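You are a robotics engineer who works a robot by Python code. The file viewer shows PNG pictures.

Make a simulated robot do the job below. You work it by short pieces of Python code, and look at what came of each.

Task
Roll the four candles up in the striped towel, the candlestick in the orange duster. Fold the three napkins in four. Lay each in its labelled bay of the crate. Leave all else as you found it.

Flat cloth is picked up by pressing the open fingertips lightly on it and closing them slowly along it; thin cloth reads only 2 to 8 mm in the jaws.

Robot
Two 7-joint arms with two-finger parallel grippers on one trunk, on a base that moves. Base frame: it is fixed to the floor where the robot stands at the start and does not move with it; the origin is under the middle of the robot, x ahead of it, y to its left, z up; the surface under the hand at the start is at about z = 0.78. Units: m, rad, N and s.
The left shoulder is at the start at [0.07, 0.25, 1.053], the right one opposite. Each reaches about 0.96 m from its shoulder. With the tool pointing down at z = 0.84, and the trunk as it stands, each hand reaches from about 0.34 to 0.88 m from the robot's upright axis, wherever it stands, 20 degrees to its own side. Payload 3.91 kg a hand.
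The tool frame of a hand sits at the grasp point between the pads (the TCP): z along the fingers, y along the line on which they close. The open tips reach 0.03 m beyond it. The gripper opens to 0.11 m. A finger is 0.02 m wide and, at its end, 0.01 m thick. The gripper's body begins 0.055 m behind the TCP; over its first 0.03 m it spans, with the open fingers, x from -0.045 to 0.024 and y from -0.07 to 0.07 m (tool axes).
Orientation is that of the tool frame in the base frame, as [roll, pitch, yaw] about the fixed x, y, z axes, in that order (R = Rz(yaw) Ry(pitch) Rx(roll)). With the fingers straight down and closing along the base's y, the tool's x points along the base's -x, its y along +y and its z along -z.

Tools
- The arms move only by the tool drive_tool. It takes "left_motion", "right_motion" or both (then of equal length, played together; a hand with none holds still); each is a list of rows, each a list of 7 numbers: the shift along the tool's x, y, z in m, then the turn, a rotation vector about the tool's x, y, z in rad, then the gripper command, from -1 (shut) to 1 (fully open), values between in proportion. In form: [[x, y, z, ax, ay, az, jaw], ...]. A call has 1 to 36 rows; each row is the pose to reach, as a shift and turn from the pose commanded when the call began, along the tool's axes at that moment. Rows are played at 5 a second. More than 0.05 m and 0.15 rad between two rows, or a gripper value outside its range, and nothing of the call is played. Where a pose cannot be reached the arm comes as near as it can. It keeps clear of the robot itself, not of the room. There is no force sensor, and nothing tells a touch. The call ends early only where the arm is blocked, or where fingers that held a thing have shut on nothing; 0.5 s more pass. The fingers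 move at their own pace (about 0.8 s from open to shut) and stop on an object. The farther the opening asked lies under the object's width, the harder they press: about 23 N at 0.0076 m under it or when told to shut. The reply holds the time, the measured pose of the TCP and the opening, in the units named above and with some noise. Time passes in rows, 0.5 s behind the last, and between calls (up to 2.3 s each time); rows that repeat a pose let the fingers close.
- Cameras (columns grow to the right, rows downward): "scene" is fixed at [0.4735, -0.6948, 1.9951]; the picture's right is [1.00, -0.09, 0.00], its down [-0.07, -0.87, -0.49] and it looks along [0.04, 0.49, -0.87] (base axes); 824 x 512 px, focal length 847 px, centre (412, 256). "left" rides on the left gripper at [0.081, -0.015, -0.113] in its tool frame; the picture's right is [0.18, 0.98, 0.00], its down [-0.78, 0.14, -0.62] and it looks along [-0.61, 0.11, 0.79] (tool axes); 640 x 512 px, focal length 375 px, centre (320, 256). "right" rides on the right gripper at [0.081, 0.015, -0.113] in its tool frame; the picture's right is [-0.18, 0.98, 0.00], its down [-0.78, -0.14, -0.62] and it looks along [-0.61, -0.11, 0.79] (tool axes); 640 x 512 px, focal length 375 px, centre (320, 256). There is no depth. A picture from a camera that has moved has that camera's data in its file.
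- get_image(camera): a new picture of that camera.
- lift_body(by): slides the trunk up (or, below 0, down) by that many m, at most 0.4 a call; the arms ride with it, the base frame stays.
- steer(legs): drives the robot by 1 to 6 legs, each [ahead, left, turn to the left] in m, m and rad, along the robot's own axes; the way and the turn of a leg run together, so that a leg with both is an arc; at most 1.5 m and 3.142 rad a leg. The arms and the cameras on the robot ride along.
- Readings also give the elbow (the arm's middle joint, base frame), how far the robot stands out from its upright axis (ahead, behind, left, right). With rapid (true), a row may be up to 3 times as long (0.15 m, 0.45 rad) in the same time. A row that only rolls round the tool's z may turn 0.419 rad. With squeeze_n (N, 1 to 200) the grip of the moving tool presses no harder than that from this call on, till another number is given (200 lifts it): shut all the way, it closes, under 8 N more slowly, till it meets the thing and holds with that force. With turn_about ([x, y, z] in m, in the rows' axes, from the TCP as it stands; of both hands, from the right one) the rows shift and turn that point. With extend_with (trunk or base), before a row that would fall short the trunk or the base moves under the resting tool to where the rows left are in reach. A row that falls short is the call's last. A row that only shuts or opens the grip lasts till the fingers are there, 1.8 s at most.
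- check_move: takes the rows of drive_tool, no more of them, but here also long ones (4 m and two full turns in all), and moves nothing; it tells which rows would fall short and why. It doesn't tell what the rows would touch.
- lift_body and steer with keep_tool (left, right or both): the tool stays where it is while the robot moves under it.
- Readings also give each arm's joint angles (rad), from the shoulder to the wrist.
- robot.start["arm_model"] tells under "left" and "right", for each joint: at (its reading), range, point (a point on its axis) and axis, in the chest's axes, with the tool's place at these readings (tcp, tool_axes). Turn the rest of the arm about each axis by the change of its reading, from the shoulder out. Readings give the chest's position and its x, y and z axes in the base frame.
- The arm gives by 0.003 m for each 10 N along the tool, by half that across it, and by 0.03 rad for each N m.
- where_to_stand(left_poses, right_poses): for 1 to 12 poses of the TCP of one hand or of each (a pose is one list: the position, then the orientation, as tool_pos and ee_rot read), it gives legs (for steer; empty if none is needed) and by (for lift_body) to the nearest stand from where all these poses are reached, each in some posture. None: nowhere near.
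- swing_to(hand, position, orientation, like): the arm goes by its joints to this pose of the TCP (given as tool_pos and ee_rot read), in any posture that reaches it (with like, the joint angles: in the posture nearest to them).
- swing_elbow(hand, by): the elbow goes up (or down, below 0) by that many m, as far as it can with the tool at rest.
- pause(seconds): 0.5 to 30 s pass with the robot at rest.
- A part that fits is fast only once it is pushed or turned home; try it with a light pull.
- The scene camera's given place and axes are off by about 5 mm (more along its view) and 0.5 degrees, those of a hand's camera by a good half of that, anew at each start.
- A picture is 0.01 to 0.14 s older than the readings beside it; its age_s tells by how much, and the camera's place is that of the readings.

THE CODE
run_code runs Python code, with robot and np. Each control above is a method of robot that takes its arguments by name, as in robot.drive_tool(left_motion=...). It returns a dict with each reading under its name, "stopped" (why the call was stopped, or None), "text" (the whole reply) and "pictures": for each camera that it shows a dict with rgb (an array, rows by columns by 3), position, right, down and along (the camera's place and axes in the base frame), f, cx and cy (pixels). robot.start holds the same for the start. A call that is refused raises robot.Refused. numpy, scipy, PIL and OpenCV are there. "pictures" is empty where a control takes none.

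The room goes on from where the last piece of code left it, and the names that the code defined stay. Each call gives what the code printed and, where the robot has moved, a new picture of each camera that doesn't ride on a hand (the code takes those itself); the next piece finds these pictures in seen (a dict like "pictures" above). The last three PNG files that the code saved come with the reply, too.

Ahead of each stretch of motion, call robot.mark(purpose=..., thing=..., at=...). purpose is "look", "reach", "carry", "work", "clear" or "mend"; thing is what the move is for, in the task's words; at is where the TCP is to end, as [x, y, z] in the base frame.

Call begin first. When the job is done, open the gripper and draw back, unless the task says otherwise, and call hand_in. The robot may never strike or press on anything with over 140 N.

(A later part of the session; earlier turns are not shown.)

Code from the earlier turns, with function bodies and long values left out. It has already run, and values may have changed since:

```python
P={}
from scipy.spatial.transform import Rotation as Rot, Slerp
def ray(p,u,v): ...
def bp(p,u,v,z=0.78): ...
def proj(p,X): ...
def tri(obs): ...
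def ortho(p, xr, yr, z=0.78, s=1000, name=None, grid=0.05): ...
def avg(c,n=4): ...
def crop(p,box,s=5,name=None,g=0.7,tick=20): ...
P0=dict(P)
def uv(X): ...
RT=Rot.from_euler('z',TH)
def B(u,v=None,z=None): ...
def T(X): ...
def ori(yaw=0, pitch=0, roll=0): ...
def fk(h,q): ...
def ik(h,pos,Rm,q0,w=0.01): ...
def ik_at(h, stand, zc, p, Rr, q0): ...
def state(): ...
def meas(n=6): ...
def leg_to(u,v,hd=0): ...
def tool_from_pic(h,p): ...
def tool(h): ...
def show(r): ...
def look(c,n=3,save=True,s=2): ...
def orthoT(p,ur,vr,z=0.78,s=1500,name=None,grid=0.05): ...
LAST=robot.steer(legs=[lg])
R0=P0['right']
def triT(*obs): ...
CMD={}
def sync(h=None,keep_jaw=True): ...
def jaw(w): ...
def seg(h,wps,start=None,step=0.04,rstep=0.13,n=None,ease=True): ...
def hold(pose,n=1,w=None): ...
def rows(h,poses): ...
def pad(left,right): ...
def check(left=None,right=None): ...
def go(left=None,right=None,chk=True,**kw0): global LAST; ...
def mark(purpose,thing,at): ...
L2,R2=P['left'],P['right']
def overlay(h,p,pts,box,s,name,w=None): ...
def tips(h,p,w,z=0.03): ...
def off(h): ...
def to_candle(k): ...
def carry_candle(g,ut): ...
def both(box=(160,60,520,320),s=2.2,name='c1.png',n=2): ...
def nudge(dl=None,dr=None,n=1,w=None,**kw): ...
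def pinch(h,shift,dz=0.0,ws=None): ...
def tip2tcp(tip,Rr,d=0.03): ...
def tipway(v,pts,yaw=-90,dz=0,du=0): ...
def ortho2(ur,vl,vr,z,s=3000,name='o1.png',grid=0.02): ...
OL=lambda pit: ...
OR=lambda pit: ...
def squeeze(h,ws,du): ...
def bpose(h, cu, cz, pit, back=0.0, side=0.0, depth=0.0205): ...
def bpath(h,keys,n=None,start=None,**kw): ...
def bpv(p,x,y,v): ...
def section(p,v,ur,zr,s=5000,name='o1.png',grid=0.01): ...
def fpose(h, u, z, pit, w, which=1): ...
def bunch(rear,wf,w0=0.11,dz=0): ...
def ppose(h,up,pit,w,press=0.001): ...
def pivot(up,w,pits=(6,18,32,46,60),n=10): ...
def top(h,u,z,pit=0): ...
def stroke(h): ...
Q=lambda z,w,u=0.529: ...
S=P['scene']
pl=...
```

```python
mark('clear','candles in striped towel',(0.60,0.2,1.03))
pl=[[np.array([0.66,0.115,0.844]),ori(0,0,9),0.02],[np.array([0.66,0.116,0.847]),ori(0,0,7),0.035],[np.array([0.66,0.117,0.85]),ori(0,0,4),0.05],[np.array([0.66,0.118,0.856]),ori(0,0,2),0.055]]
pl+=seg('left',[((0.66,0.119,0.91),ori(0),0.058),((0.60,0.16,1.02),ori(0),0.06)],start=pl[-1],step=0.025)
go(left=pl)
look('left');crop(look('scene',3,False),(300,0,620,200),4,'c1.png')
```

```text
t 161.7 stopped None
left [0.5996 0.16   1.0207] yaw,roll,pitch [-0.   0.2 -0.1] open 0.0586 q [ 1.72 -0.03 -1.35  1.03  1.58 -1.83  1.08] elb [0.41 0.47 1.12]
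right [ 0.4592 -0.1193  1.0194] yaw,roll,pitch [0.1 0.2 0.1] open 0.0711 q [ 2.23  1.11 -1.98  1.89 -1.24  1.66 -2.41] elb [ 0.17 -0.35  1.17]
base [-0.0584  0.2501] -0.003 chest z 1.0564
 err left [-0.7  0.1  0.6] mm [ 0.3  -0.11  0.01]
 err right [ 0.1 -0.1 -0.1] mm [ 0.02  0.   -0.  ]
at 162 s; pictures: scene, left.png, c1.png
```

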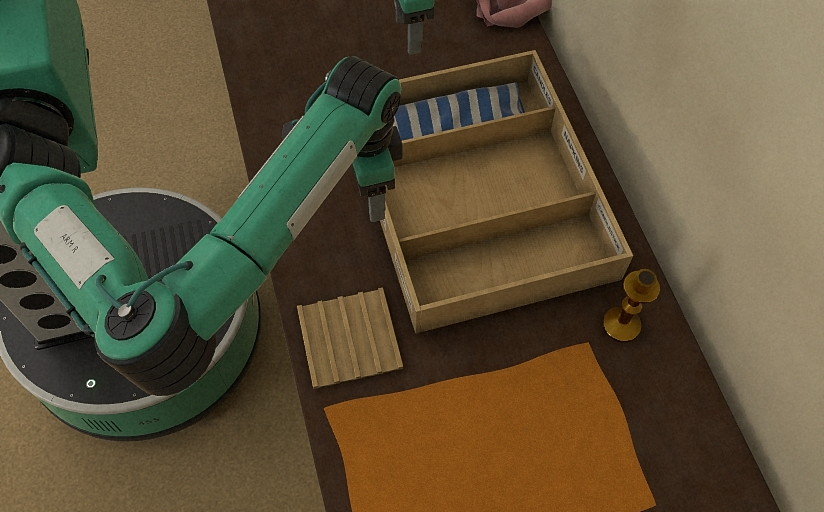

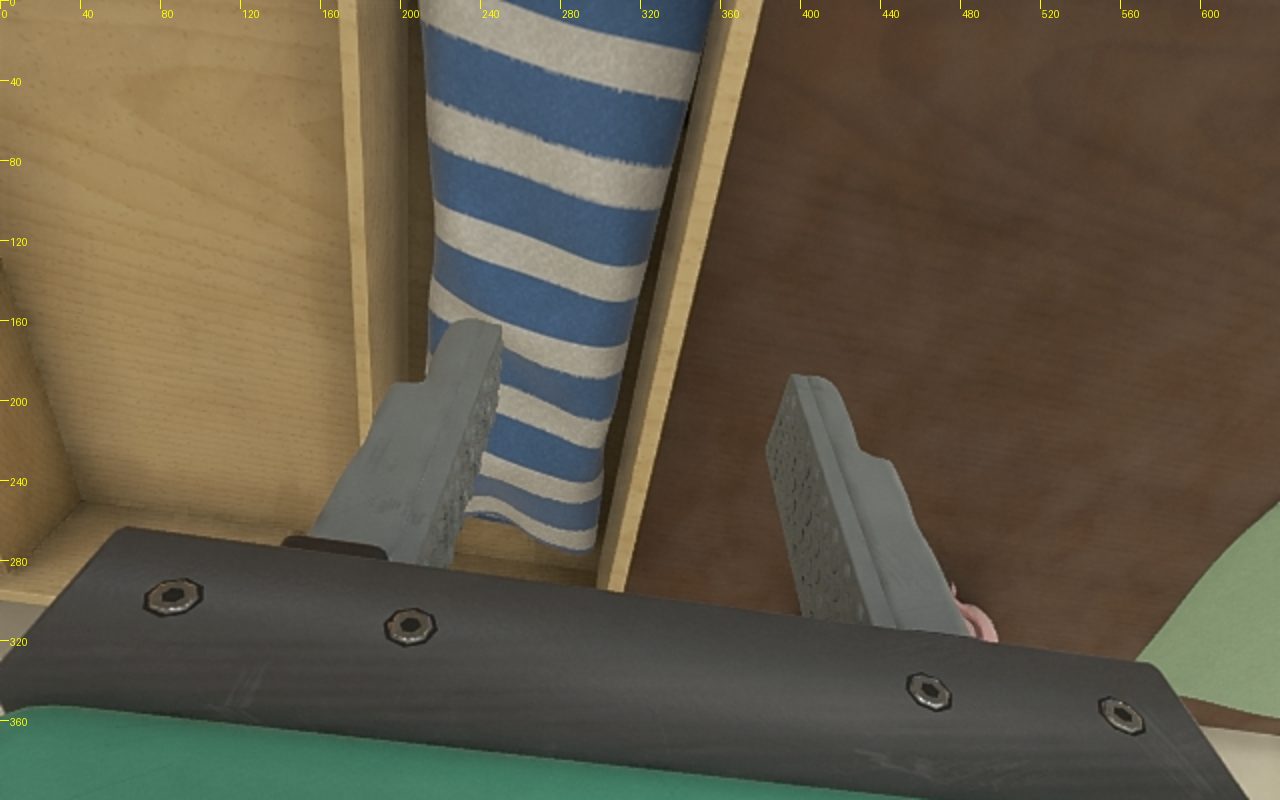

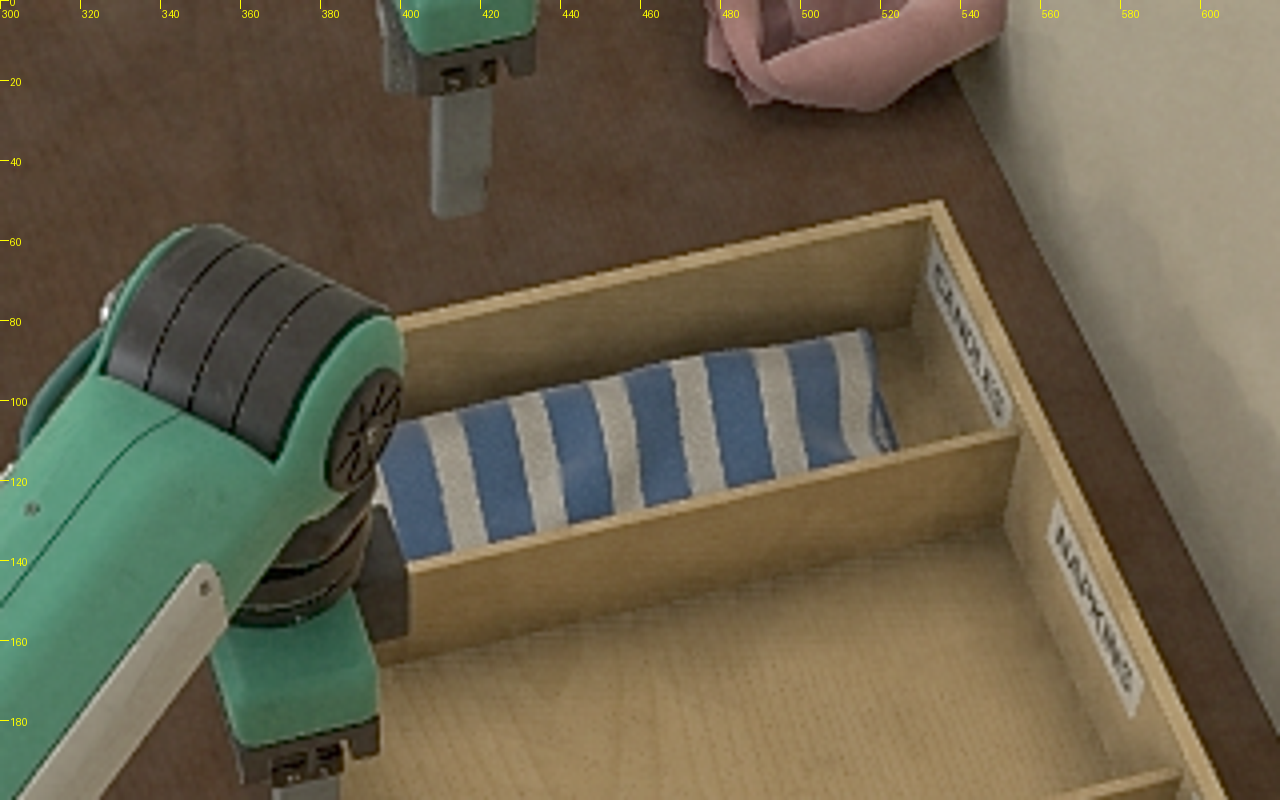

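```python
S=P0['scene']
print('skirting',[T(bp(R0,*px,0.0)) for px in [(62,0),(124,100)]],[T(bp(R2,*px,0.0)) for px in [(183,310),(290,296)]])
print('cab floor',[T(bp(R2,*px,0.0)) for px in [(127,223),(183,310),(0,250)]])
base=bp(S,622,324,0.784);print('base',T(base))
for nm,px in [('top',(646.3,277.5)),('pan',(641.8,286)),('knop',(632,305.5)),('stem low',(625,321))]:
    o,d=ray(S,*px);t=np.linalg.lstsq(np.c_[d[:2]],(base-o)[:2],rcond=None)[0][0];X=o+d*t;print(nm,T(X),'px/m',S['f']/((X-o)@S['along']))
print('base by left',T(bp(P0['left'],130,176,0.784)))
a=orthoT(look('scene',4,False),(0.28,0.9),(-0.7,-0.1),z=0.782,s=1500,name='o1.png')
orthoT(R0,(0.28,0.9),(-0.7,-0.1),z=0.782,s=1500,name='o2.png')
crop(R2,(0,180,330,340),4,'c1.png')
```

```text
skirting [array([ 0.0959, -1.0477,  0.    ]), array([ 0.3436, -1.0614,  0.    ])] [array([-0.3697, -1.0495,  0.    ]), array([ 0.0432, -1.0646,  0.    ])]
cab floor [array([-0.3736, -0.6507, -0.    ]), array([-0.3697, -1.0495,  0.    ]), array([-0.8383, -0.6582,  0.    ])]
base [ 0.8042 -0.3207  0.784 ]
top [ 0.8048 -0.3213  0.9397] px/m 707.6348145679932
pan [ 0.8047 -0.3211  0.9136] px/m 694.424900043829
knop [ 0.8048 -0.3213  0.8504] px/m 664.5245893121526
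stem low [ 0.8056 -0.3221  0.7972] px/m 641.3707401020728
base by left [ 0.8019 -0.3347  0.784 ]
at 162 s; pictures: o1.png, o2.png, c1.png
```

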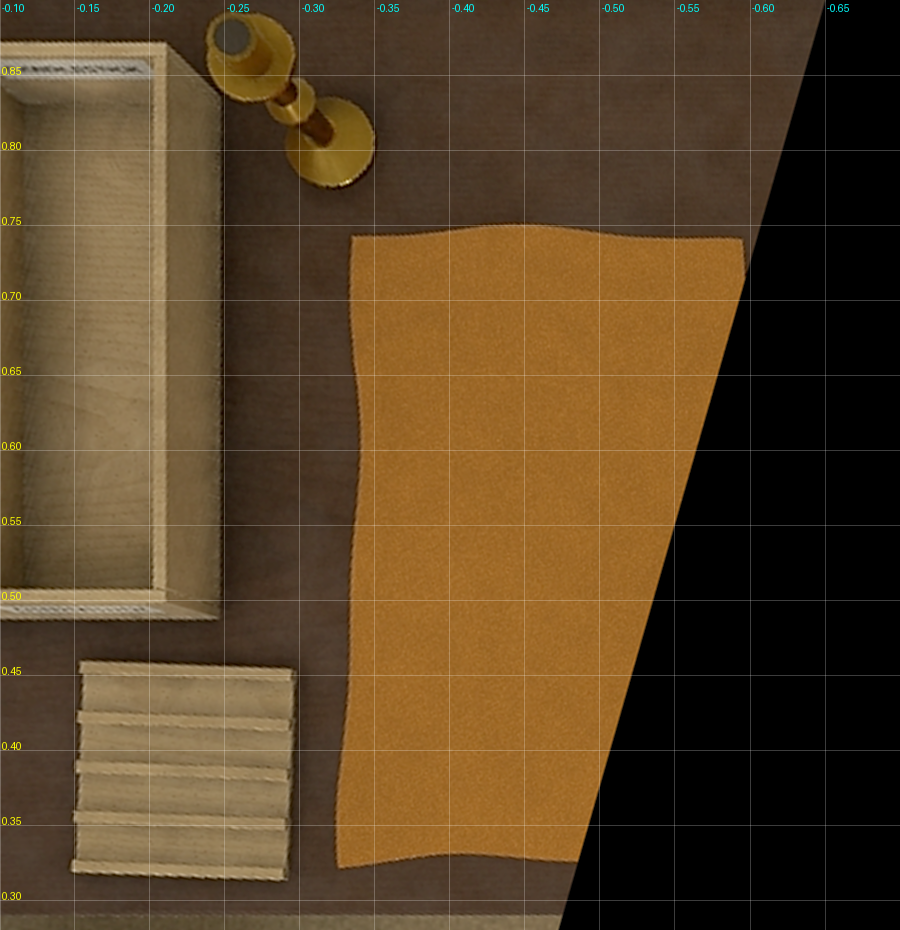

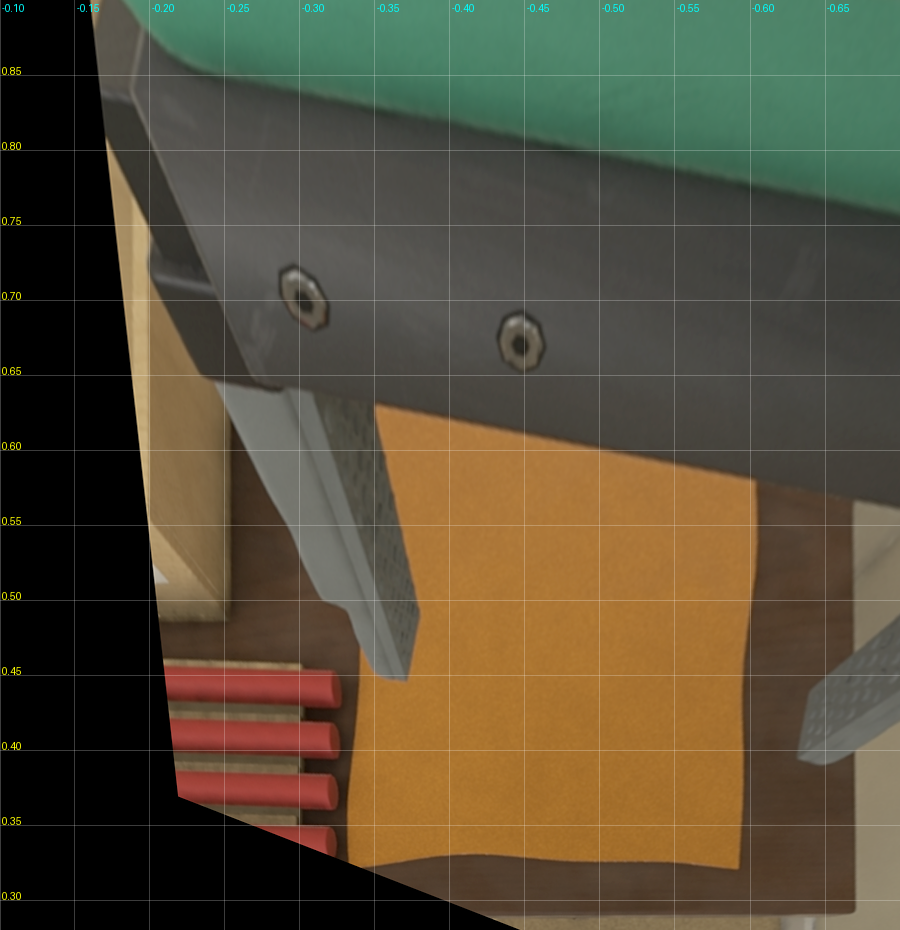

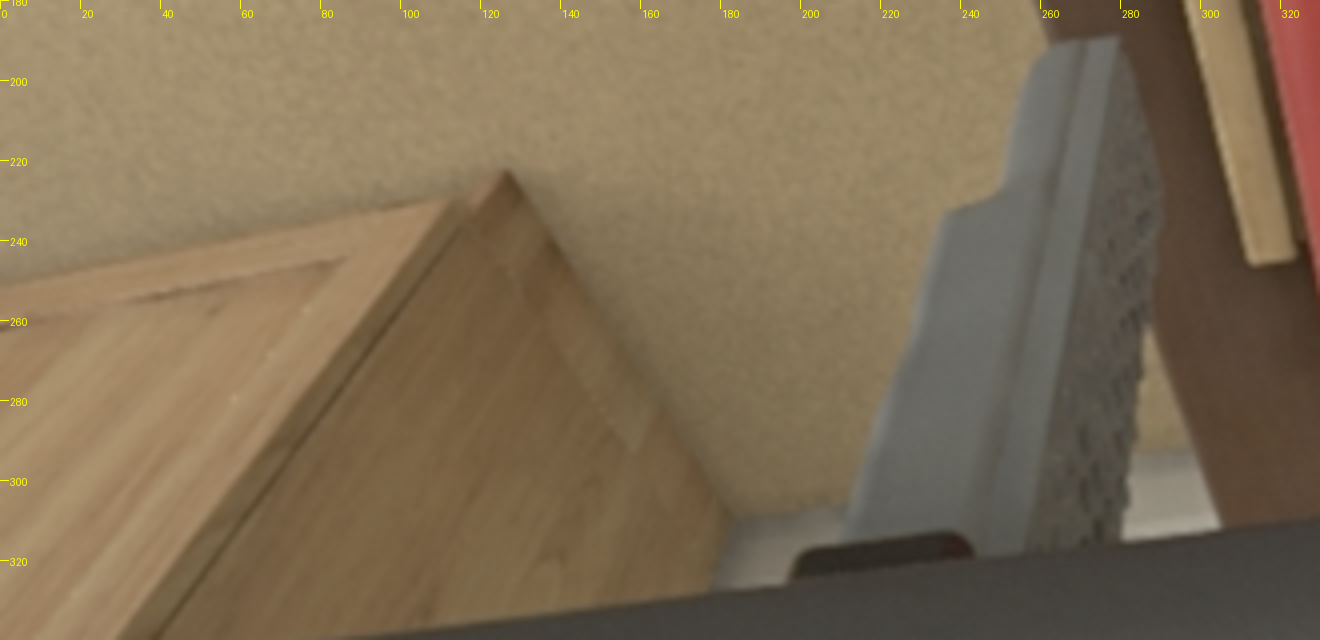

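```python
def Rz(a):return RT*Rot.from_euler('z',a,degrees=True)*RT.inv()
G0=Rz(-50)*ori(-90,0,58);print(T(G0.apply([0,0,1])),T(G0.apply([1,0,0])))
G1=ori(-90,0,-32)
for stand in [(-0.03,-0.31,0),(-0.03,-0.36,0)]:
  print(stand)
  for h,p,Rr in [('right',(0.80,-0.33,0.855),G0),('right',(0.73,-0.39,0.91),G0),('right',(0.47,-0.475,0.82),G1),('right',(0.345,-0.555,0.812),ori(-90)),('left',(0.345,-0.375,0.812),ori(-90)),('left',(0.54,-0.375,0.83),ori(-90,25)),('right',(0.54,-0.555,0.83),ori(-90,25)),('left',(0.45,-0.40,0.86),ori(-90,0,-20)),('left',(0.76,-0.40,0.86),ori(-90,-15,-20)),('right',(0.76,-0.54,0.86),ori(-90,-15,0)),('right',(0.664,-0.186,0.84),ori(0)),('right',(0.74,-0.47,0.84),ori(-90)),('left',(0.664,-0.186,0.84),ori(0))]:
    q0=np.array([1.9,0.5,-1.95,1.7,-1.3,1.3,-0.5]) if h=='right' else np.array([1.8,0.3,-1.9,1.6,1.7,-1.3,-0.3])
    q,e=ik_at(h,stand,1.056,p,Rr,q0);el=fk(h,q)[2][3];print(h,p,q.round(2),round(e,4),'elbow v',round(el[1]+stand[1],2))
```

```text
[ 0.6496  0.5451 -0.5299] [0.4059 0.3406 0.848 ]
(-0.03, -0.31, 0)
right (0.8, -0.33, 0.855) [ 1.43  0.39 -1.61  1.22 -1.93  0.45  0.32] 0.0 elbow v -0.69
right (0.73, -0.39, 0.91) [ 1.45  0.64 -1.52  1.58 -2.04  0.59  0.45] 0.0 elbow v -0.78
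right (0.47, -0.475, 0.82) [ 1.93  0.34 -2.22  1.93 -1.47  1.54 -0.13] 0.0 elbow v -0.68
right (0.345, -0.555, 0.812) [ 1.88  1.04 -2.13  2.43 -1.68  1.27 -0.21] 0.0 elbow v -0.9
left (0.345, -0.375, 0.812) [ 1.76  0.1  -1.88  2.03  1.62 -1.23  0.32] 0.0 elbow v -0.04
left (0.54, -0.375, 0.83) [ 1.6   0.05 -1.77  1.18  2.06 -1.6  -0.48] 0.0 elbow v -0.06
right (0.54, -0.555, 0.83) [ 1.76  0.68 -2.01  1.54 -1.09  1.57 -0.82] 0.0 elbow v -0.79
left (0.45, -0.4, 0.86) [ 1.71  0.27 -1.77  1.86  1.66 -1.03 -0.  ] 0.0 elbow v 0.03
left (0.76, -0.4, 0.86) [ 1.59 -0.02 -1.73  0.78  1.77 -1.05 -0.85] 0.0 elbow v -0.09
right (0.76, -0.54, 0.86) [ 1.76  0.48 -1.99  1.14 -1.43  1.13 -0.93] 0.0 elbow v -0.73
right (0.664, -0.186, 0.84) [ 1.64 -0.17 -1.84  0.79 -1.31  1.42 -2.2 ] 0.0 elbow v -0.47
right (0.74, -0.47, 0.84) [ 1.69  0.3  -1.94  0.94 -1.27  1.37 -0.98] 0.0 elbow v -0.66
left (0.664, -0.186, 0.84) [ 1.78  0.37 -2.    1.31  1.86 -1.29  0.85] 0.0 elbow v 0.07
(-0.03, -0.36, 0)
right (0.8, -0.33, 0.855) [ 1.41  0.29 -1.58  1.16 -2.02  0.48  0.39] 0.0 elbow v -0.7
right (0.73, -0.39, 0.91) [ 1.42  0.54 -1.47  1.55 -2.14  0.65  0.53] 0.0 elbow v -0.8
right (0.47, -0.475, 0.82) [ 1.92  0.22 -2.18  1.86 -1.4   1.54 -0.09] 0.0 elbow v -0.68
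right (0.345, -0.555, 0.812) [ 1.86  0.87 -2.09  2.41 -1.67  1.23 -0.06] 0.0 elbow v -0.9
left (0.345, -0.375, 0.812) [ 1.76  0.23 -1.9   2.13  1.58 -1.23  0.3 ] 0.0 elbow v -0.04
left (0.54, -0.375, 0.83) [ 1.62  0.17 -1.79  1.29  2.06 -1.58 -0.5 ] 0.0 elbow v -0.06
right (0.54, -0.555, 0.83) [ 1.75  0.59 -1.99  1.53 -1.07  1.55 -0.74] 0.0 elbow v -0.82
left (0.45, -0.4, 0.86) [ 1.72  0.39 -1.79  1.95  1.66 -1.03 -0.05] 0.0 elbow v 0.03
left (0.76, -0.4, 0.86) [ 1.6   0.1  -1.73  0.91  1.77 -1.04 -0.85] 0.0 elbow v -0.09
right (0.76, -0.54, 0.86) [ 1.76  0.4  -1.99  1.13 -1.43  1.14 -0.86] 0.0 elbow v -0.75
right (0.664, -0.186, 0.84) [ 1.61 -0.35 -1.85  0.54 -1.29  1.45 -2.27] 0.0 elbow v -0.45
right (0.74, -0.47, 0.84) [ 1.68  0.2  -1.94  0.89 -1.26  1.38 -0.93] 0.0 elbow v -0.67
left (0.664, -0.186, 0.84) [ 1.79  0.47 -2.02  1.34  1.85 -1.29  0.79] 0.0 elbow v 0.06
at 162 s; pictures: none, as the robot has not moved
```

```python
def drive(u,v,hd=0,**kw):
    global LAST
    LAST=robot.steer(legs=[leg_to(u,v,hd)],**kw);show(LAST);sync();print(LAST['stands out'])
mark('reach','candlestick',(0.49,-0.68,1.02))
drive(-0.03,-0.31)
look('left');look('right')
```

```text
t 165.4 stopped None
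left [ 0.6303 -0.4097  1.0204] yaw,roll,pitch [ 0.5  0.2 -0.1] open 0.0586 q [ 1.72 -0.02 -1.35  1.03  1.58 -1.83  1.08] elb [ 0.44 -0.1   1.12]
right [ 0.4933 -0.6907  1.0193] yaw,roll,pitch [0.5 0.3 0.1] open 0.0711 q [ 2.23  1.11 -1.98  1.89 -1.24  1.66 -2.41] elb [ 0.2  -0.92  1.17]
base [-0.0263 -0.3263] 0.004 chest z 1.0562
[0.71, 0.29, 0.31, 0.68]
at 165 s; pictures: scene, left.png, right.png
```

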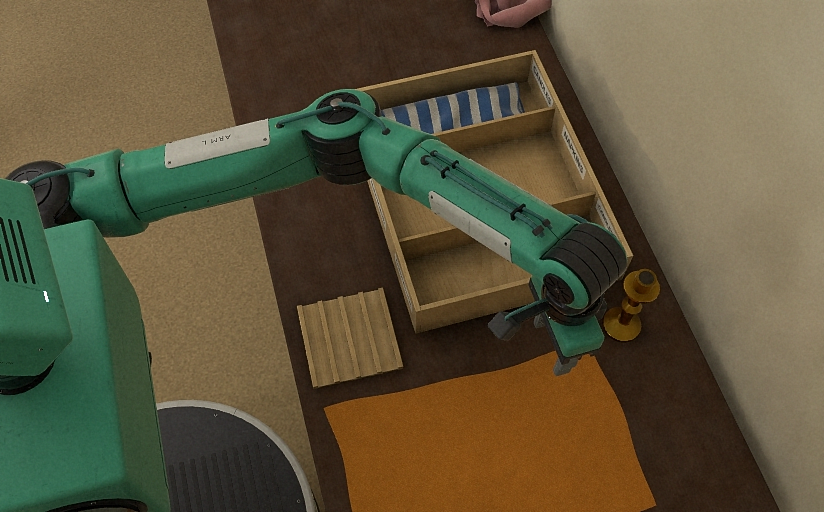

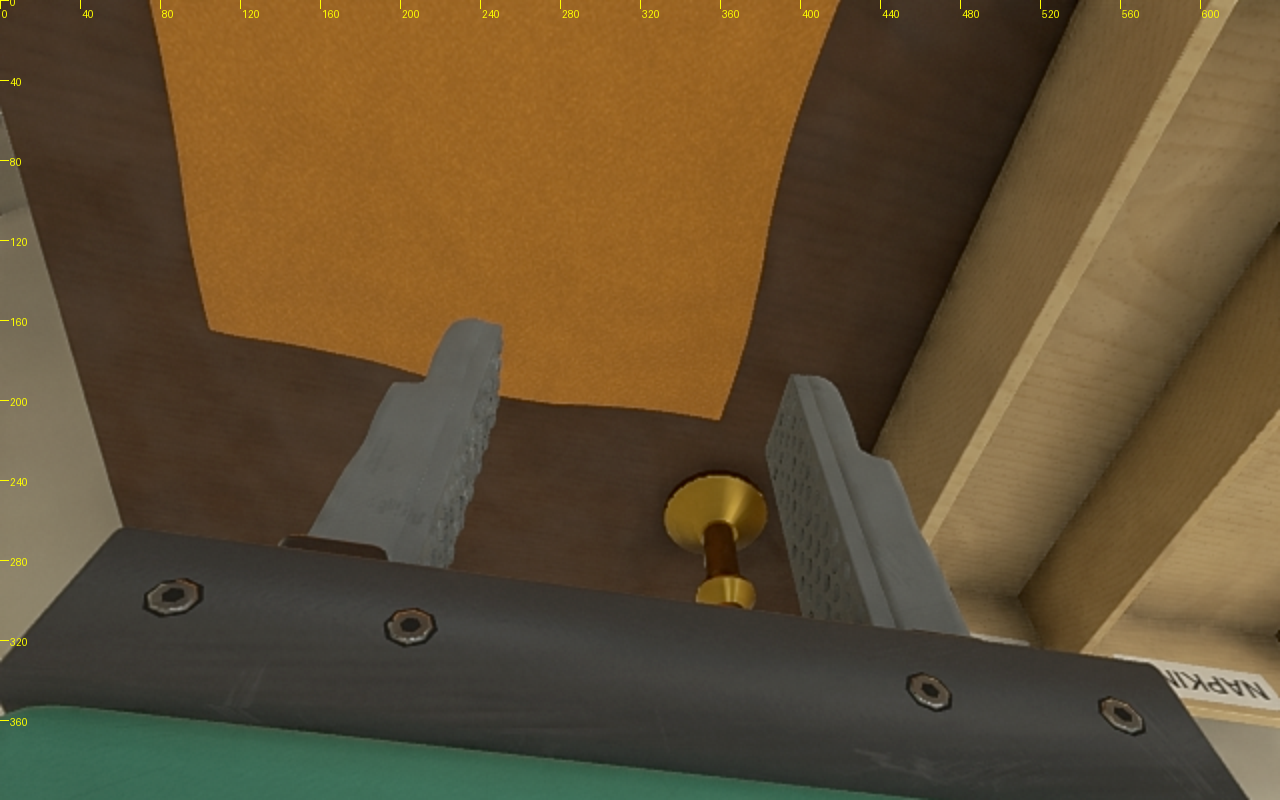

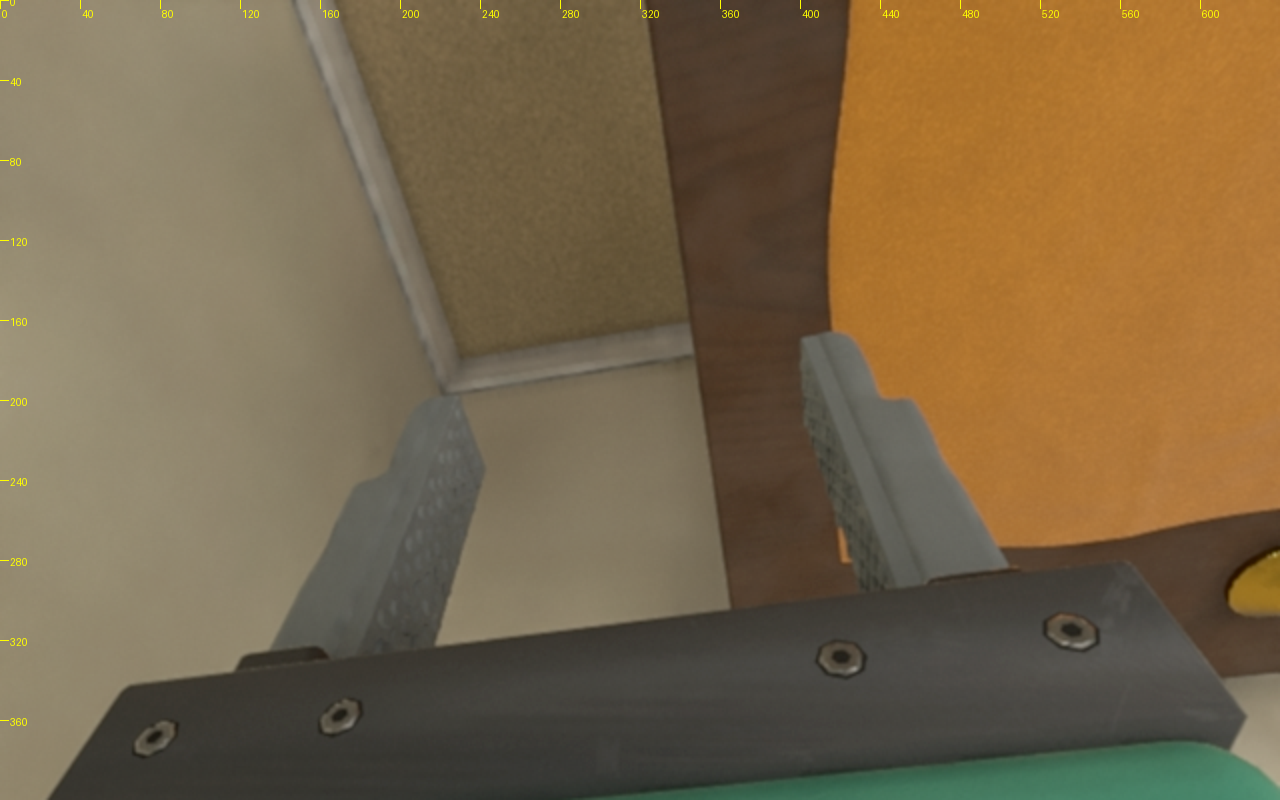

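```python
L5=P['left'];print(T(bp(L5,357.7,256.5,0.784)),triT((L5,363,298),(P0['scene'],632,305.5)))
K=np.array([0.804,-0.328,0.850])
zt=T(G0.apply([0,0,1]))
pre=K-zt*0.09
pl=seg('left',[((0.50,-0.22,1.03),ori(-45),0.05),((0.40,-0.14,1.0),ori(-90),0.045)],n=14)
pr=seg('right',[((0.60,-0.54,0.985),Slerp([0,1],Rot.concatenate([CMD['right'][1],G0]))(0.6),0.06),(pre,G0,0.055)],step=0.035)
print(len(pr),check(pl,pr))
mark('reach','candlestick',pre)
go(pl,pr)
look('right');crop(look('scene',3,False),(520,220,720,400),5,'c1.png')
```

```text
[ 0.8102 -0.329   0.784 ] (array([ 0.7957, -0.3322,  0.8706]), [array([2.6, 1.3]), array([0.4, 1.9])])
21 every row is in reach
t 170.7 stopped None
left [ 0.4004 -0.1396  0.9992] yaw,roll,pitch [-90.1  -0.2   0. ] open 0.0455 q [ 1.71  0.84 -1.32  2.21  1.86 -1.8  -0.17] elb [0.32 0.21 1.1 ]
right [ 0.7457 -0.3769  0.8976] yaw,roll,pitch [-156.    32.7  -51.1] open 0.056 q [ 2.08  0.26 -2.57  1.53 -0.58 -0.16 -0.26] elb [ 0.39 -0.67  1.23]
base [-0.0263 -0.3263] 0.004 chest z 1.0565
 err left [ 0.4 -0.3 -0.9] mm [-0.11 -0.01 -0.15]
 err right [-0.7  0.1 -0.8] mm [-0.12 -0.2  -0.09]
at 171 s; pictures: scene, right.png, c1.png
```

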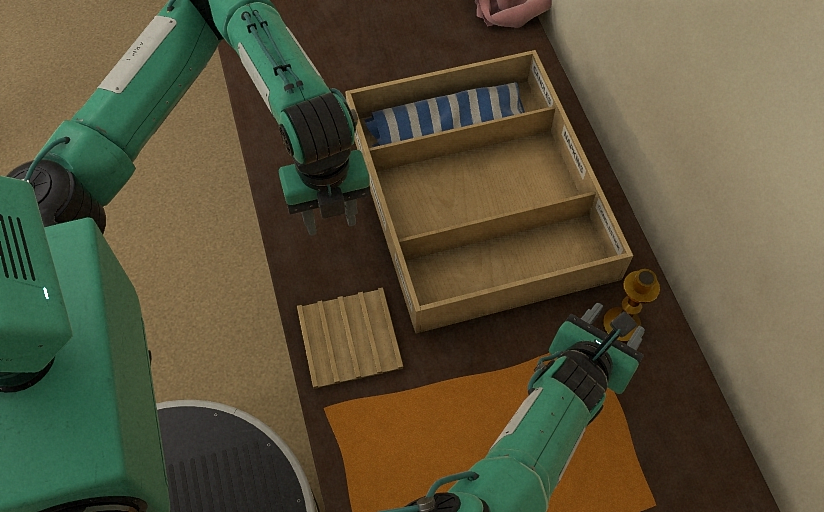

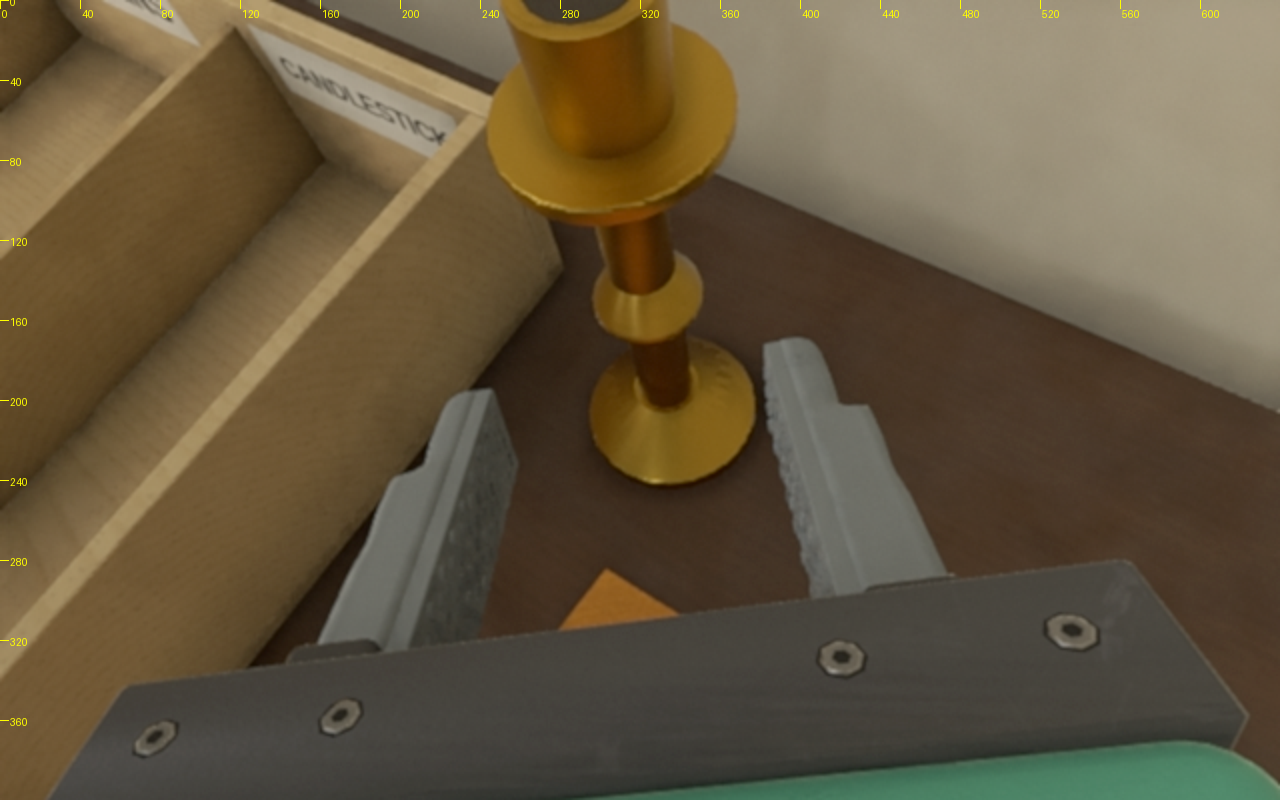

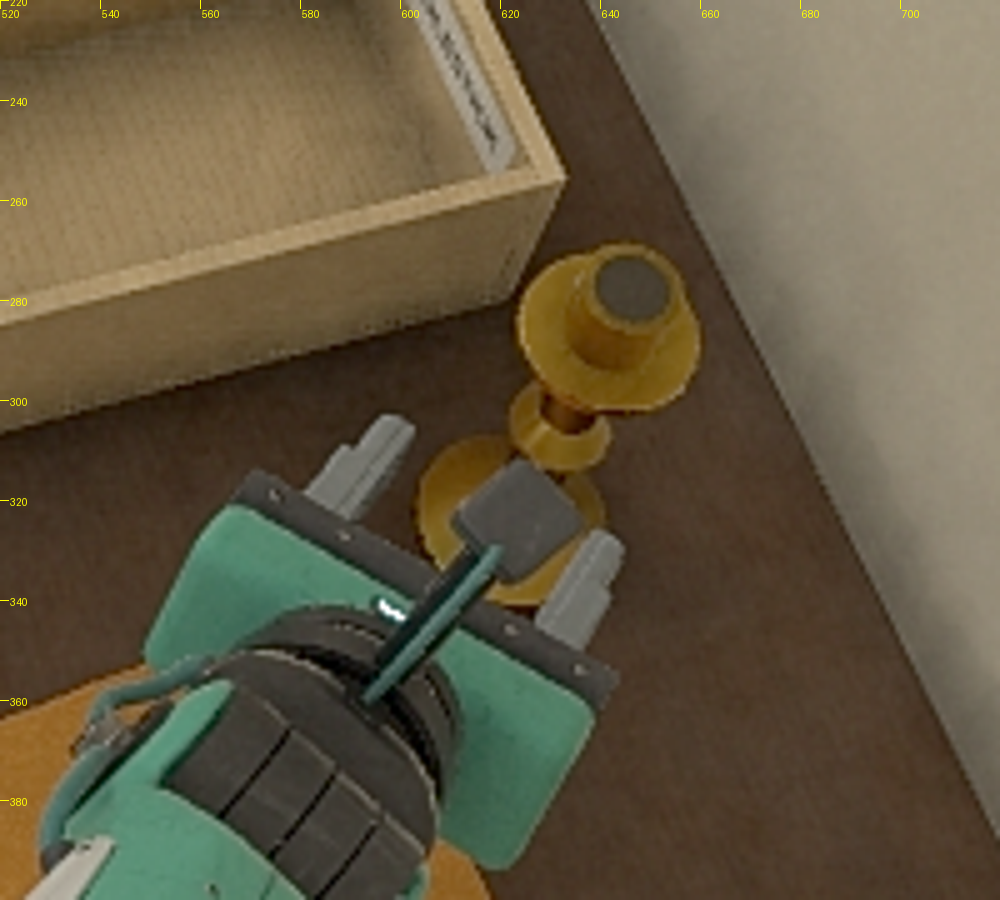

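```python
R6=P['right']
b=bp(R6,336.5,205,0.7845);print('base',T(b))
for nm,px,wpx in [('knop',(324,147.5),55),('pan',(306.3,56),125),('base',(336.5,205),82.5)]:
    o,d=ray(R6,*px);t=np.linalg.lstsq(np.c_[d[:2]],(b-o)[:2],rcond=None)[0][0];X=o+d*t;print(nm,T(X),'dia',wpx/375*((X-o)@R6['along']))
tp,Rt=tool('right');print('knop in tool',Rt.inv().apply(B(K)-tp))
def lay(h,Kp,Rr,d=0.01): return (np.array(Kp)-T(Rr.apply([0,0,d])),Rr)
G1=ori(-90,0,-33.5)
Gm=Slerp([0,1],Rot.concatenate([G0,G1]))
test=[list(lay('right',K,G0))+[0.05],list(lay('right',K+[0,0,0.03],G0))+[0.05],list(lay('right',(0.66,-0.44,0.90),Gm(0.45)))+[0.05],list(lay('right',(0.47,-0.478,0.85),G1))+[0.05]]
print(check(right=test))
```

```text
base [ 0.8038 -0.3311  0.7845]
knop [ 0.8041 -0.3315  0.8529] dia 0.03024333060464369
pan [ 0.805  -0.3324  0.9131] dia 0.05001743904053753
base [ 0.8038 -0.3311  0.7845] dia 0.059387322964422305
knop in tool [0.0008 0.0002 0.09  ]
every row is in reach
at 171 s; pictures: scene
```

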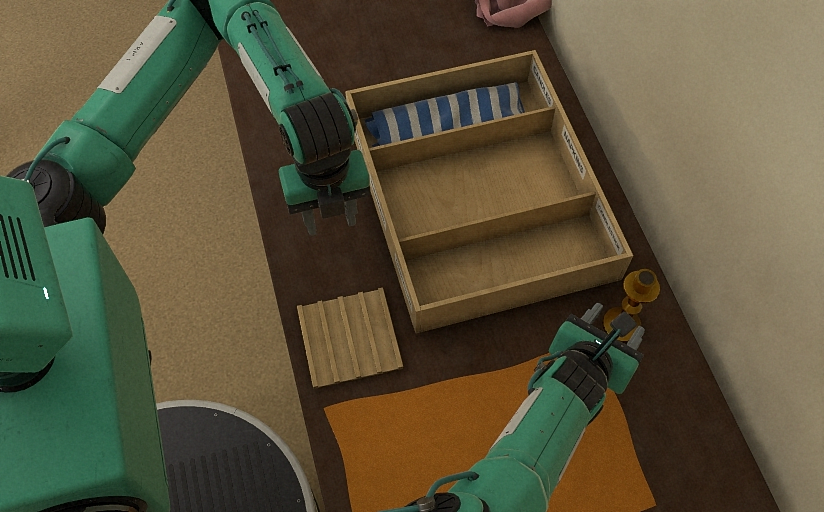

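```python
sync()
K=np.array([0.805,-0.3322,0.852])
pr=seg('right',[lay('right',K-zt*0.04,G0)+(0.05,),lay('right',K,G0)+(0.046,)],step=0.018)
pr+=hold(pr[-1],1,0.036)+hold(pr[-1],3,0.0)
mark('reach','candlestick',pr[-1][0])
go(right=pr,squeeze_n=40)
look('right');crop(look('scene',3,False),(520,220,720,400),4,'c1.png')
```

```text
t 173.4 stopped None
left [ 0.4005 -0.1393  0.9991] yaw,roll,pitch [-90.1  -0.2   0. ] open 0.0455 q [ 1.72  0.84 -1.32  2.21  1.86 -1.8  -0.17] elb [0.32 0.21 1.1 ]
right [ 0.7996 -0.3377  0.8574] yaw,roll,pitch [-155.9   32.9  -50.5] open 0.0296 q [ 1.88  0.18 -2.45  1.24 -0.62 -0.04 -0.28] elb [ 0.43 -0.63  1.16]
base [-0.0263 -0.3263] 0.004 chest z 1.0565
 err left [ 0.   0.4 -0.1] mm [-0.02 -0.01  0.  ]
 err right [ 0.3  0.3 -0.8] mm [-0.08  0.33  0.12]
at 173 s; pictures: scene, right.png, c1.png
```

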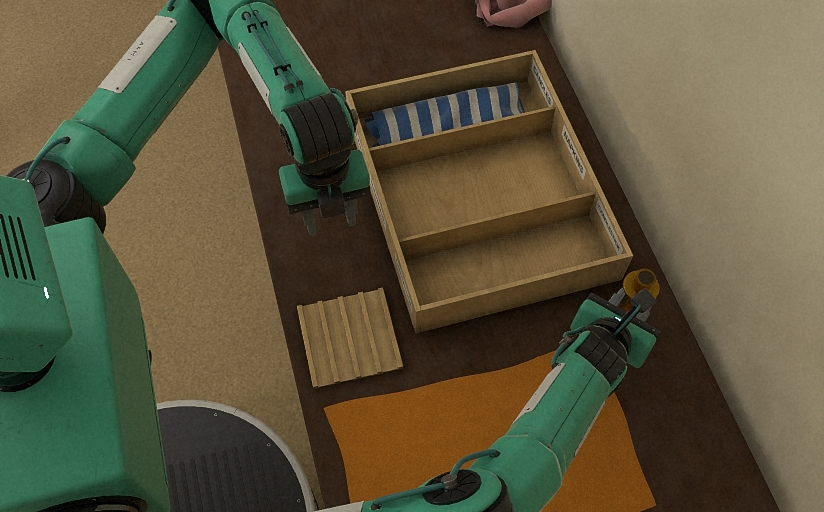

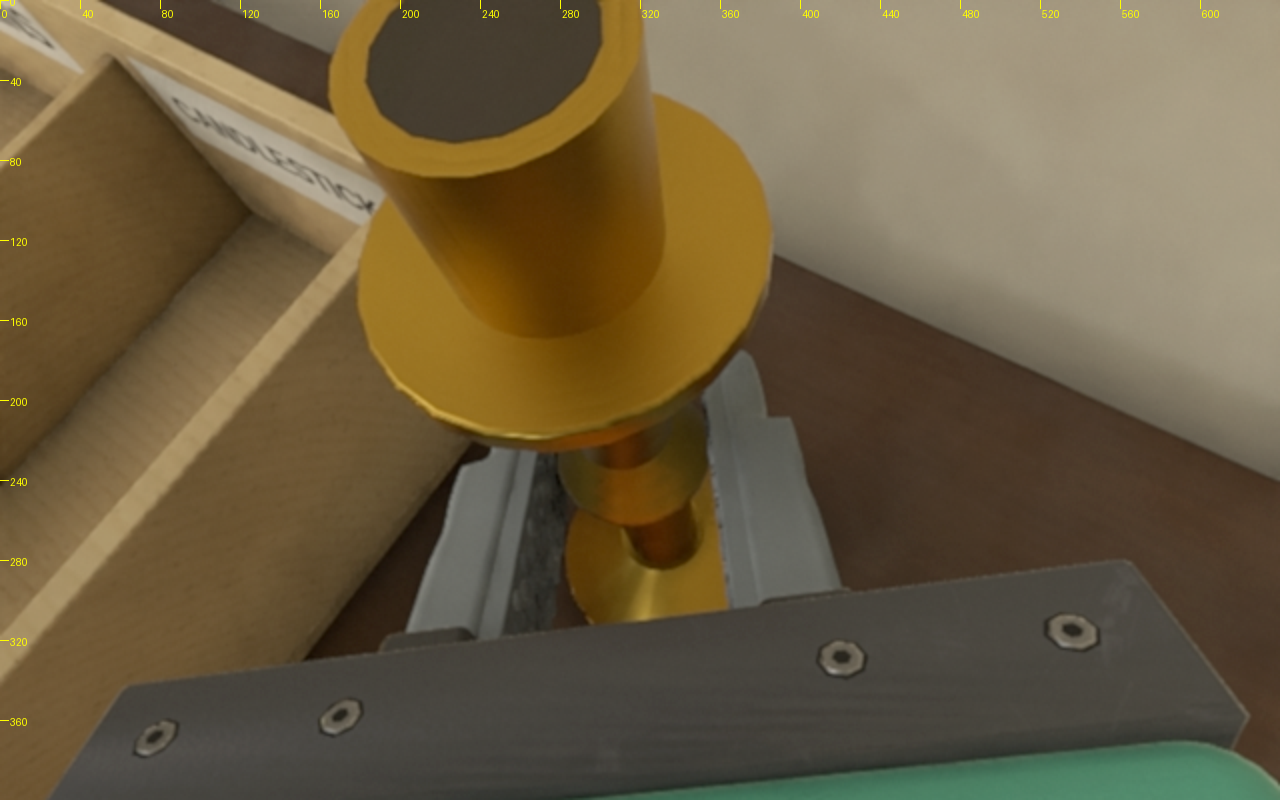

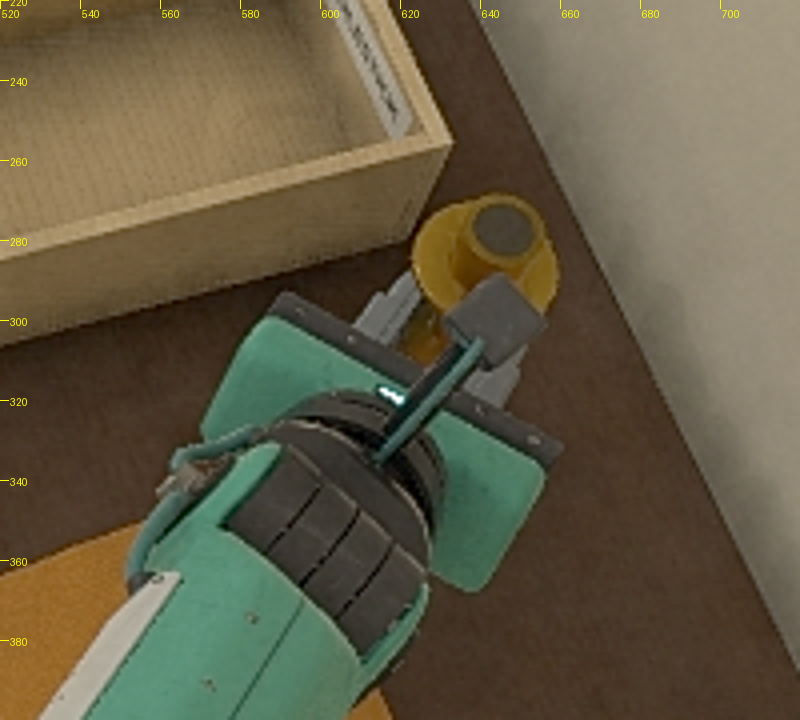

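```python
G1=ori(-90,0,-34)
Gm=Slerp([0,1],Rot.concatenate([G0,G1]))
KL=np.array([0.505,-0.478,0.8095])
pr=seg('right',[lay('right',K+[-0.005,-0.005,0.03],G0),lay('right',(0.74,-0.39,0.905),Gm(0.12)),lay('right',(0.60,-0.465,0.905),Gm(0.6)),lay('right',KL+[0,0,0.05],G1),lay('right',KL+[0,0,0.015],G1)],step=0.035,rstep=0.125)
print(len(pr),check(right=pr))
mark('carry','candlestick',pr[-1][0])
go(right=pr)
look('right');crop(look('scene',3,False),(340,330,600,512),4,'c1.png')
```

```text
18 every row is in reach
t 177.5 stopped None
left [ 0.4001 -0.1396  0.9991] yaw,roll,pitch [-90.1  -0.2   0. ] open 0.0455 q [ 1.71  0.84 -1.32  2.21  1.86 -1.8  -0.17] elb [0.32 0.21 1.1 ]
right [ 0.5056 -0.473   0.8343] yaw,roll,pitch [-89.8 -33.9   0.2] open 0.0296 q [ 1.97  0.26 -2.24  1.81 -1.4   1.55 -0.2 ] elb [ 0.41 -0.66  1.2 ]
base [-0.0263 -0.3263] 0.004 chest z 1.0565
 err left [-0.3 -0.1 -0.1] mm [-0.01 -0.02  0.  ]
 err right [ 0.3 -0.9  1.3] mm [0.22 0.35 0.26]
at 177 s; pictures: scene, right.png, c1.png
```

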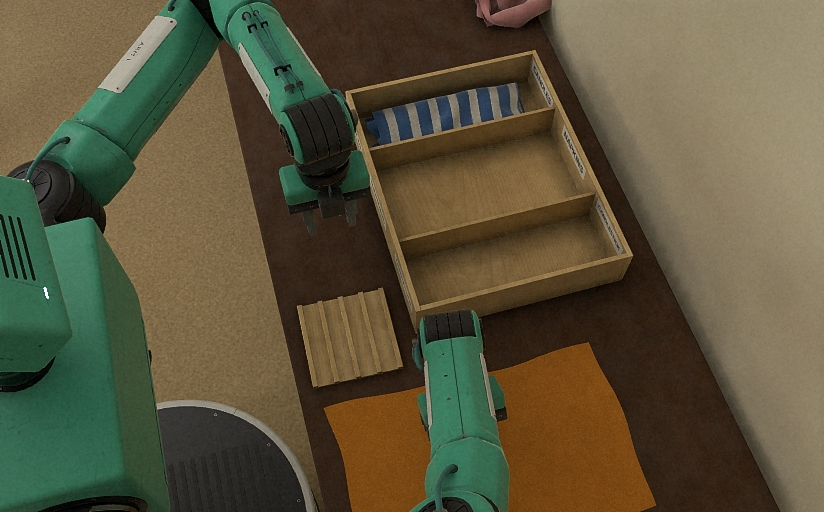

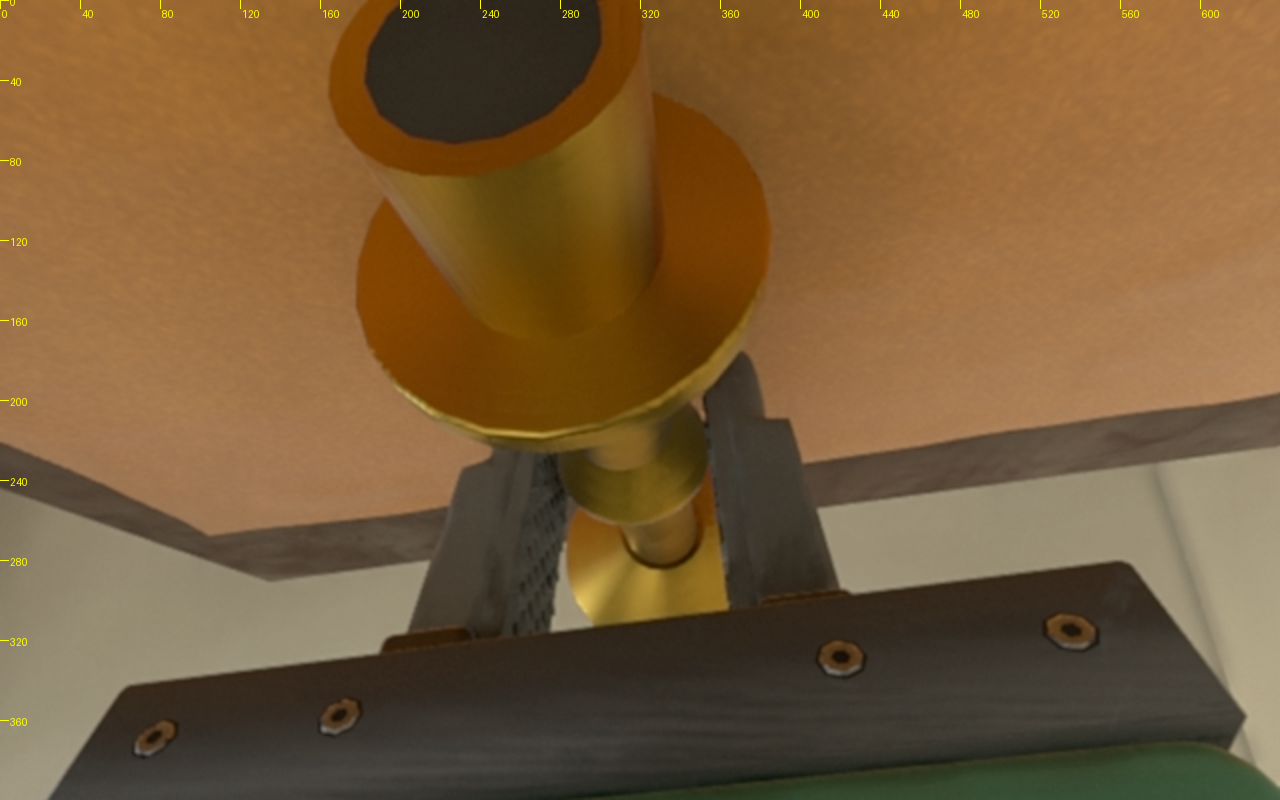

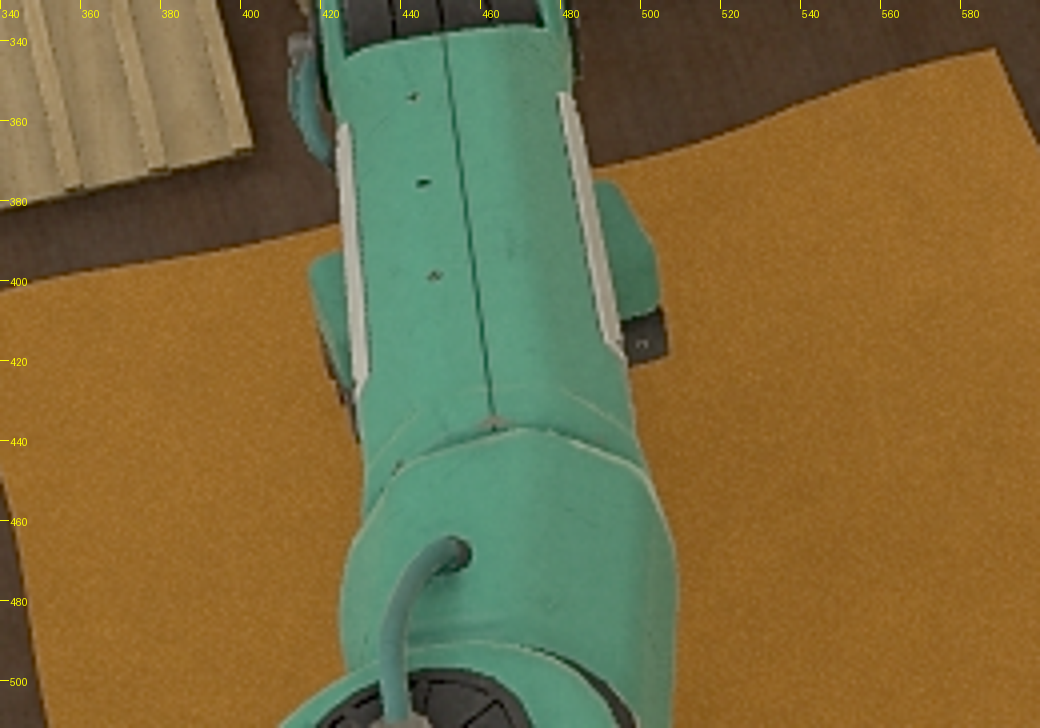

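```python
mark('carry','candlestick',lay('right',KL,G1)[0])
go(right=seg('right',[lay('right',KL+[0,0,-0.0015],G1)],n=4))
mark('clear','candlestick',lay('right',KL+[0,0,0.06],G1)[0])
go(right=hold(CMD['right'],1,0.034)+hold(CMD['right'],2,0.04),squeeze_n=25)
look('right')
```

```text
t 178.5 stopped None
left [ 0.4001 -0.1397  0.9992] yaw,roll,pitch [-90.1  -0.2  -0.1] open 0.0455 q [ 1.71  0.84 -1.32  2.21  1.86 -1.79 -0.17] elb [0.32 0.21 1.1 ]
right [ 0.5056 -0.4724  0.8194] yaw,roll,pitch [-89.8 -33.9   0.1] open 0.0296 q [ 1.95  0.26 -2.25  1.8  -1.42  1.53 -0.19] elb [ 0.41 -0.66  1.19]
base [-0.0263 -0.3263] 0.004 chest z 1.0566
 err left [-0.3 -0.1  0. ] mm [-0.01 -0.03  0.  ]
 err right [ 0.2 -0.3  2.5] mm [0.2  0.33 0.23]
t 179.7 stopped None
left [ 0.4003 -0.1397  0.999 ] yaw,roll,pitch [-90.1  -0.2   0. ] open 0.0455 q [ 1.71  0.84 -1.32  2.21  1.86 -1.8  -0.17] elb [0.32 0.21 1.1 ]
right [ 0.5059 -0.4727  0.8175] yaw,roll,pitch [-89.8 -34.    0.3] open 0.0397 q [ 1.94  0.26 -2.25  1.8  -1.42  1.53 -0.19] elb [ 0.41 -0.66  1.19]
base [-0.0263 -0.3263] 0.004 chest z 1.0565
 err left [-0.2  0.  -0.2] mm [-0.02 -0.01 -0.  ]
 err right [ 0.3 -0.8  0.6] mm [0.1  0.47 0.22]
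at 180 s; pictures: scene, right.png
```

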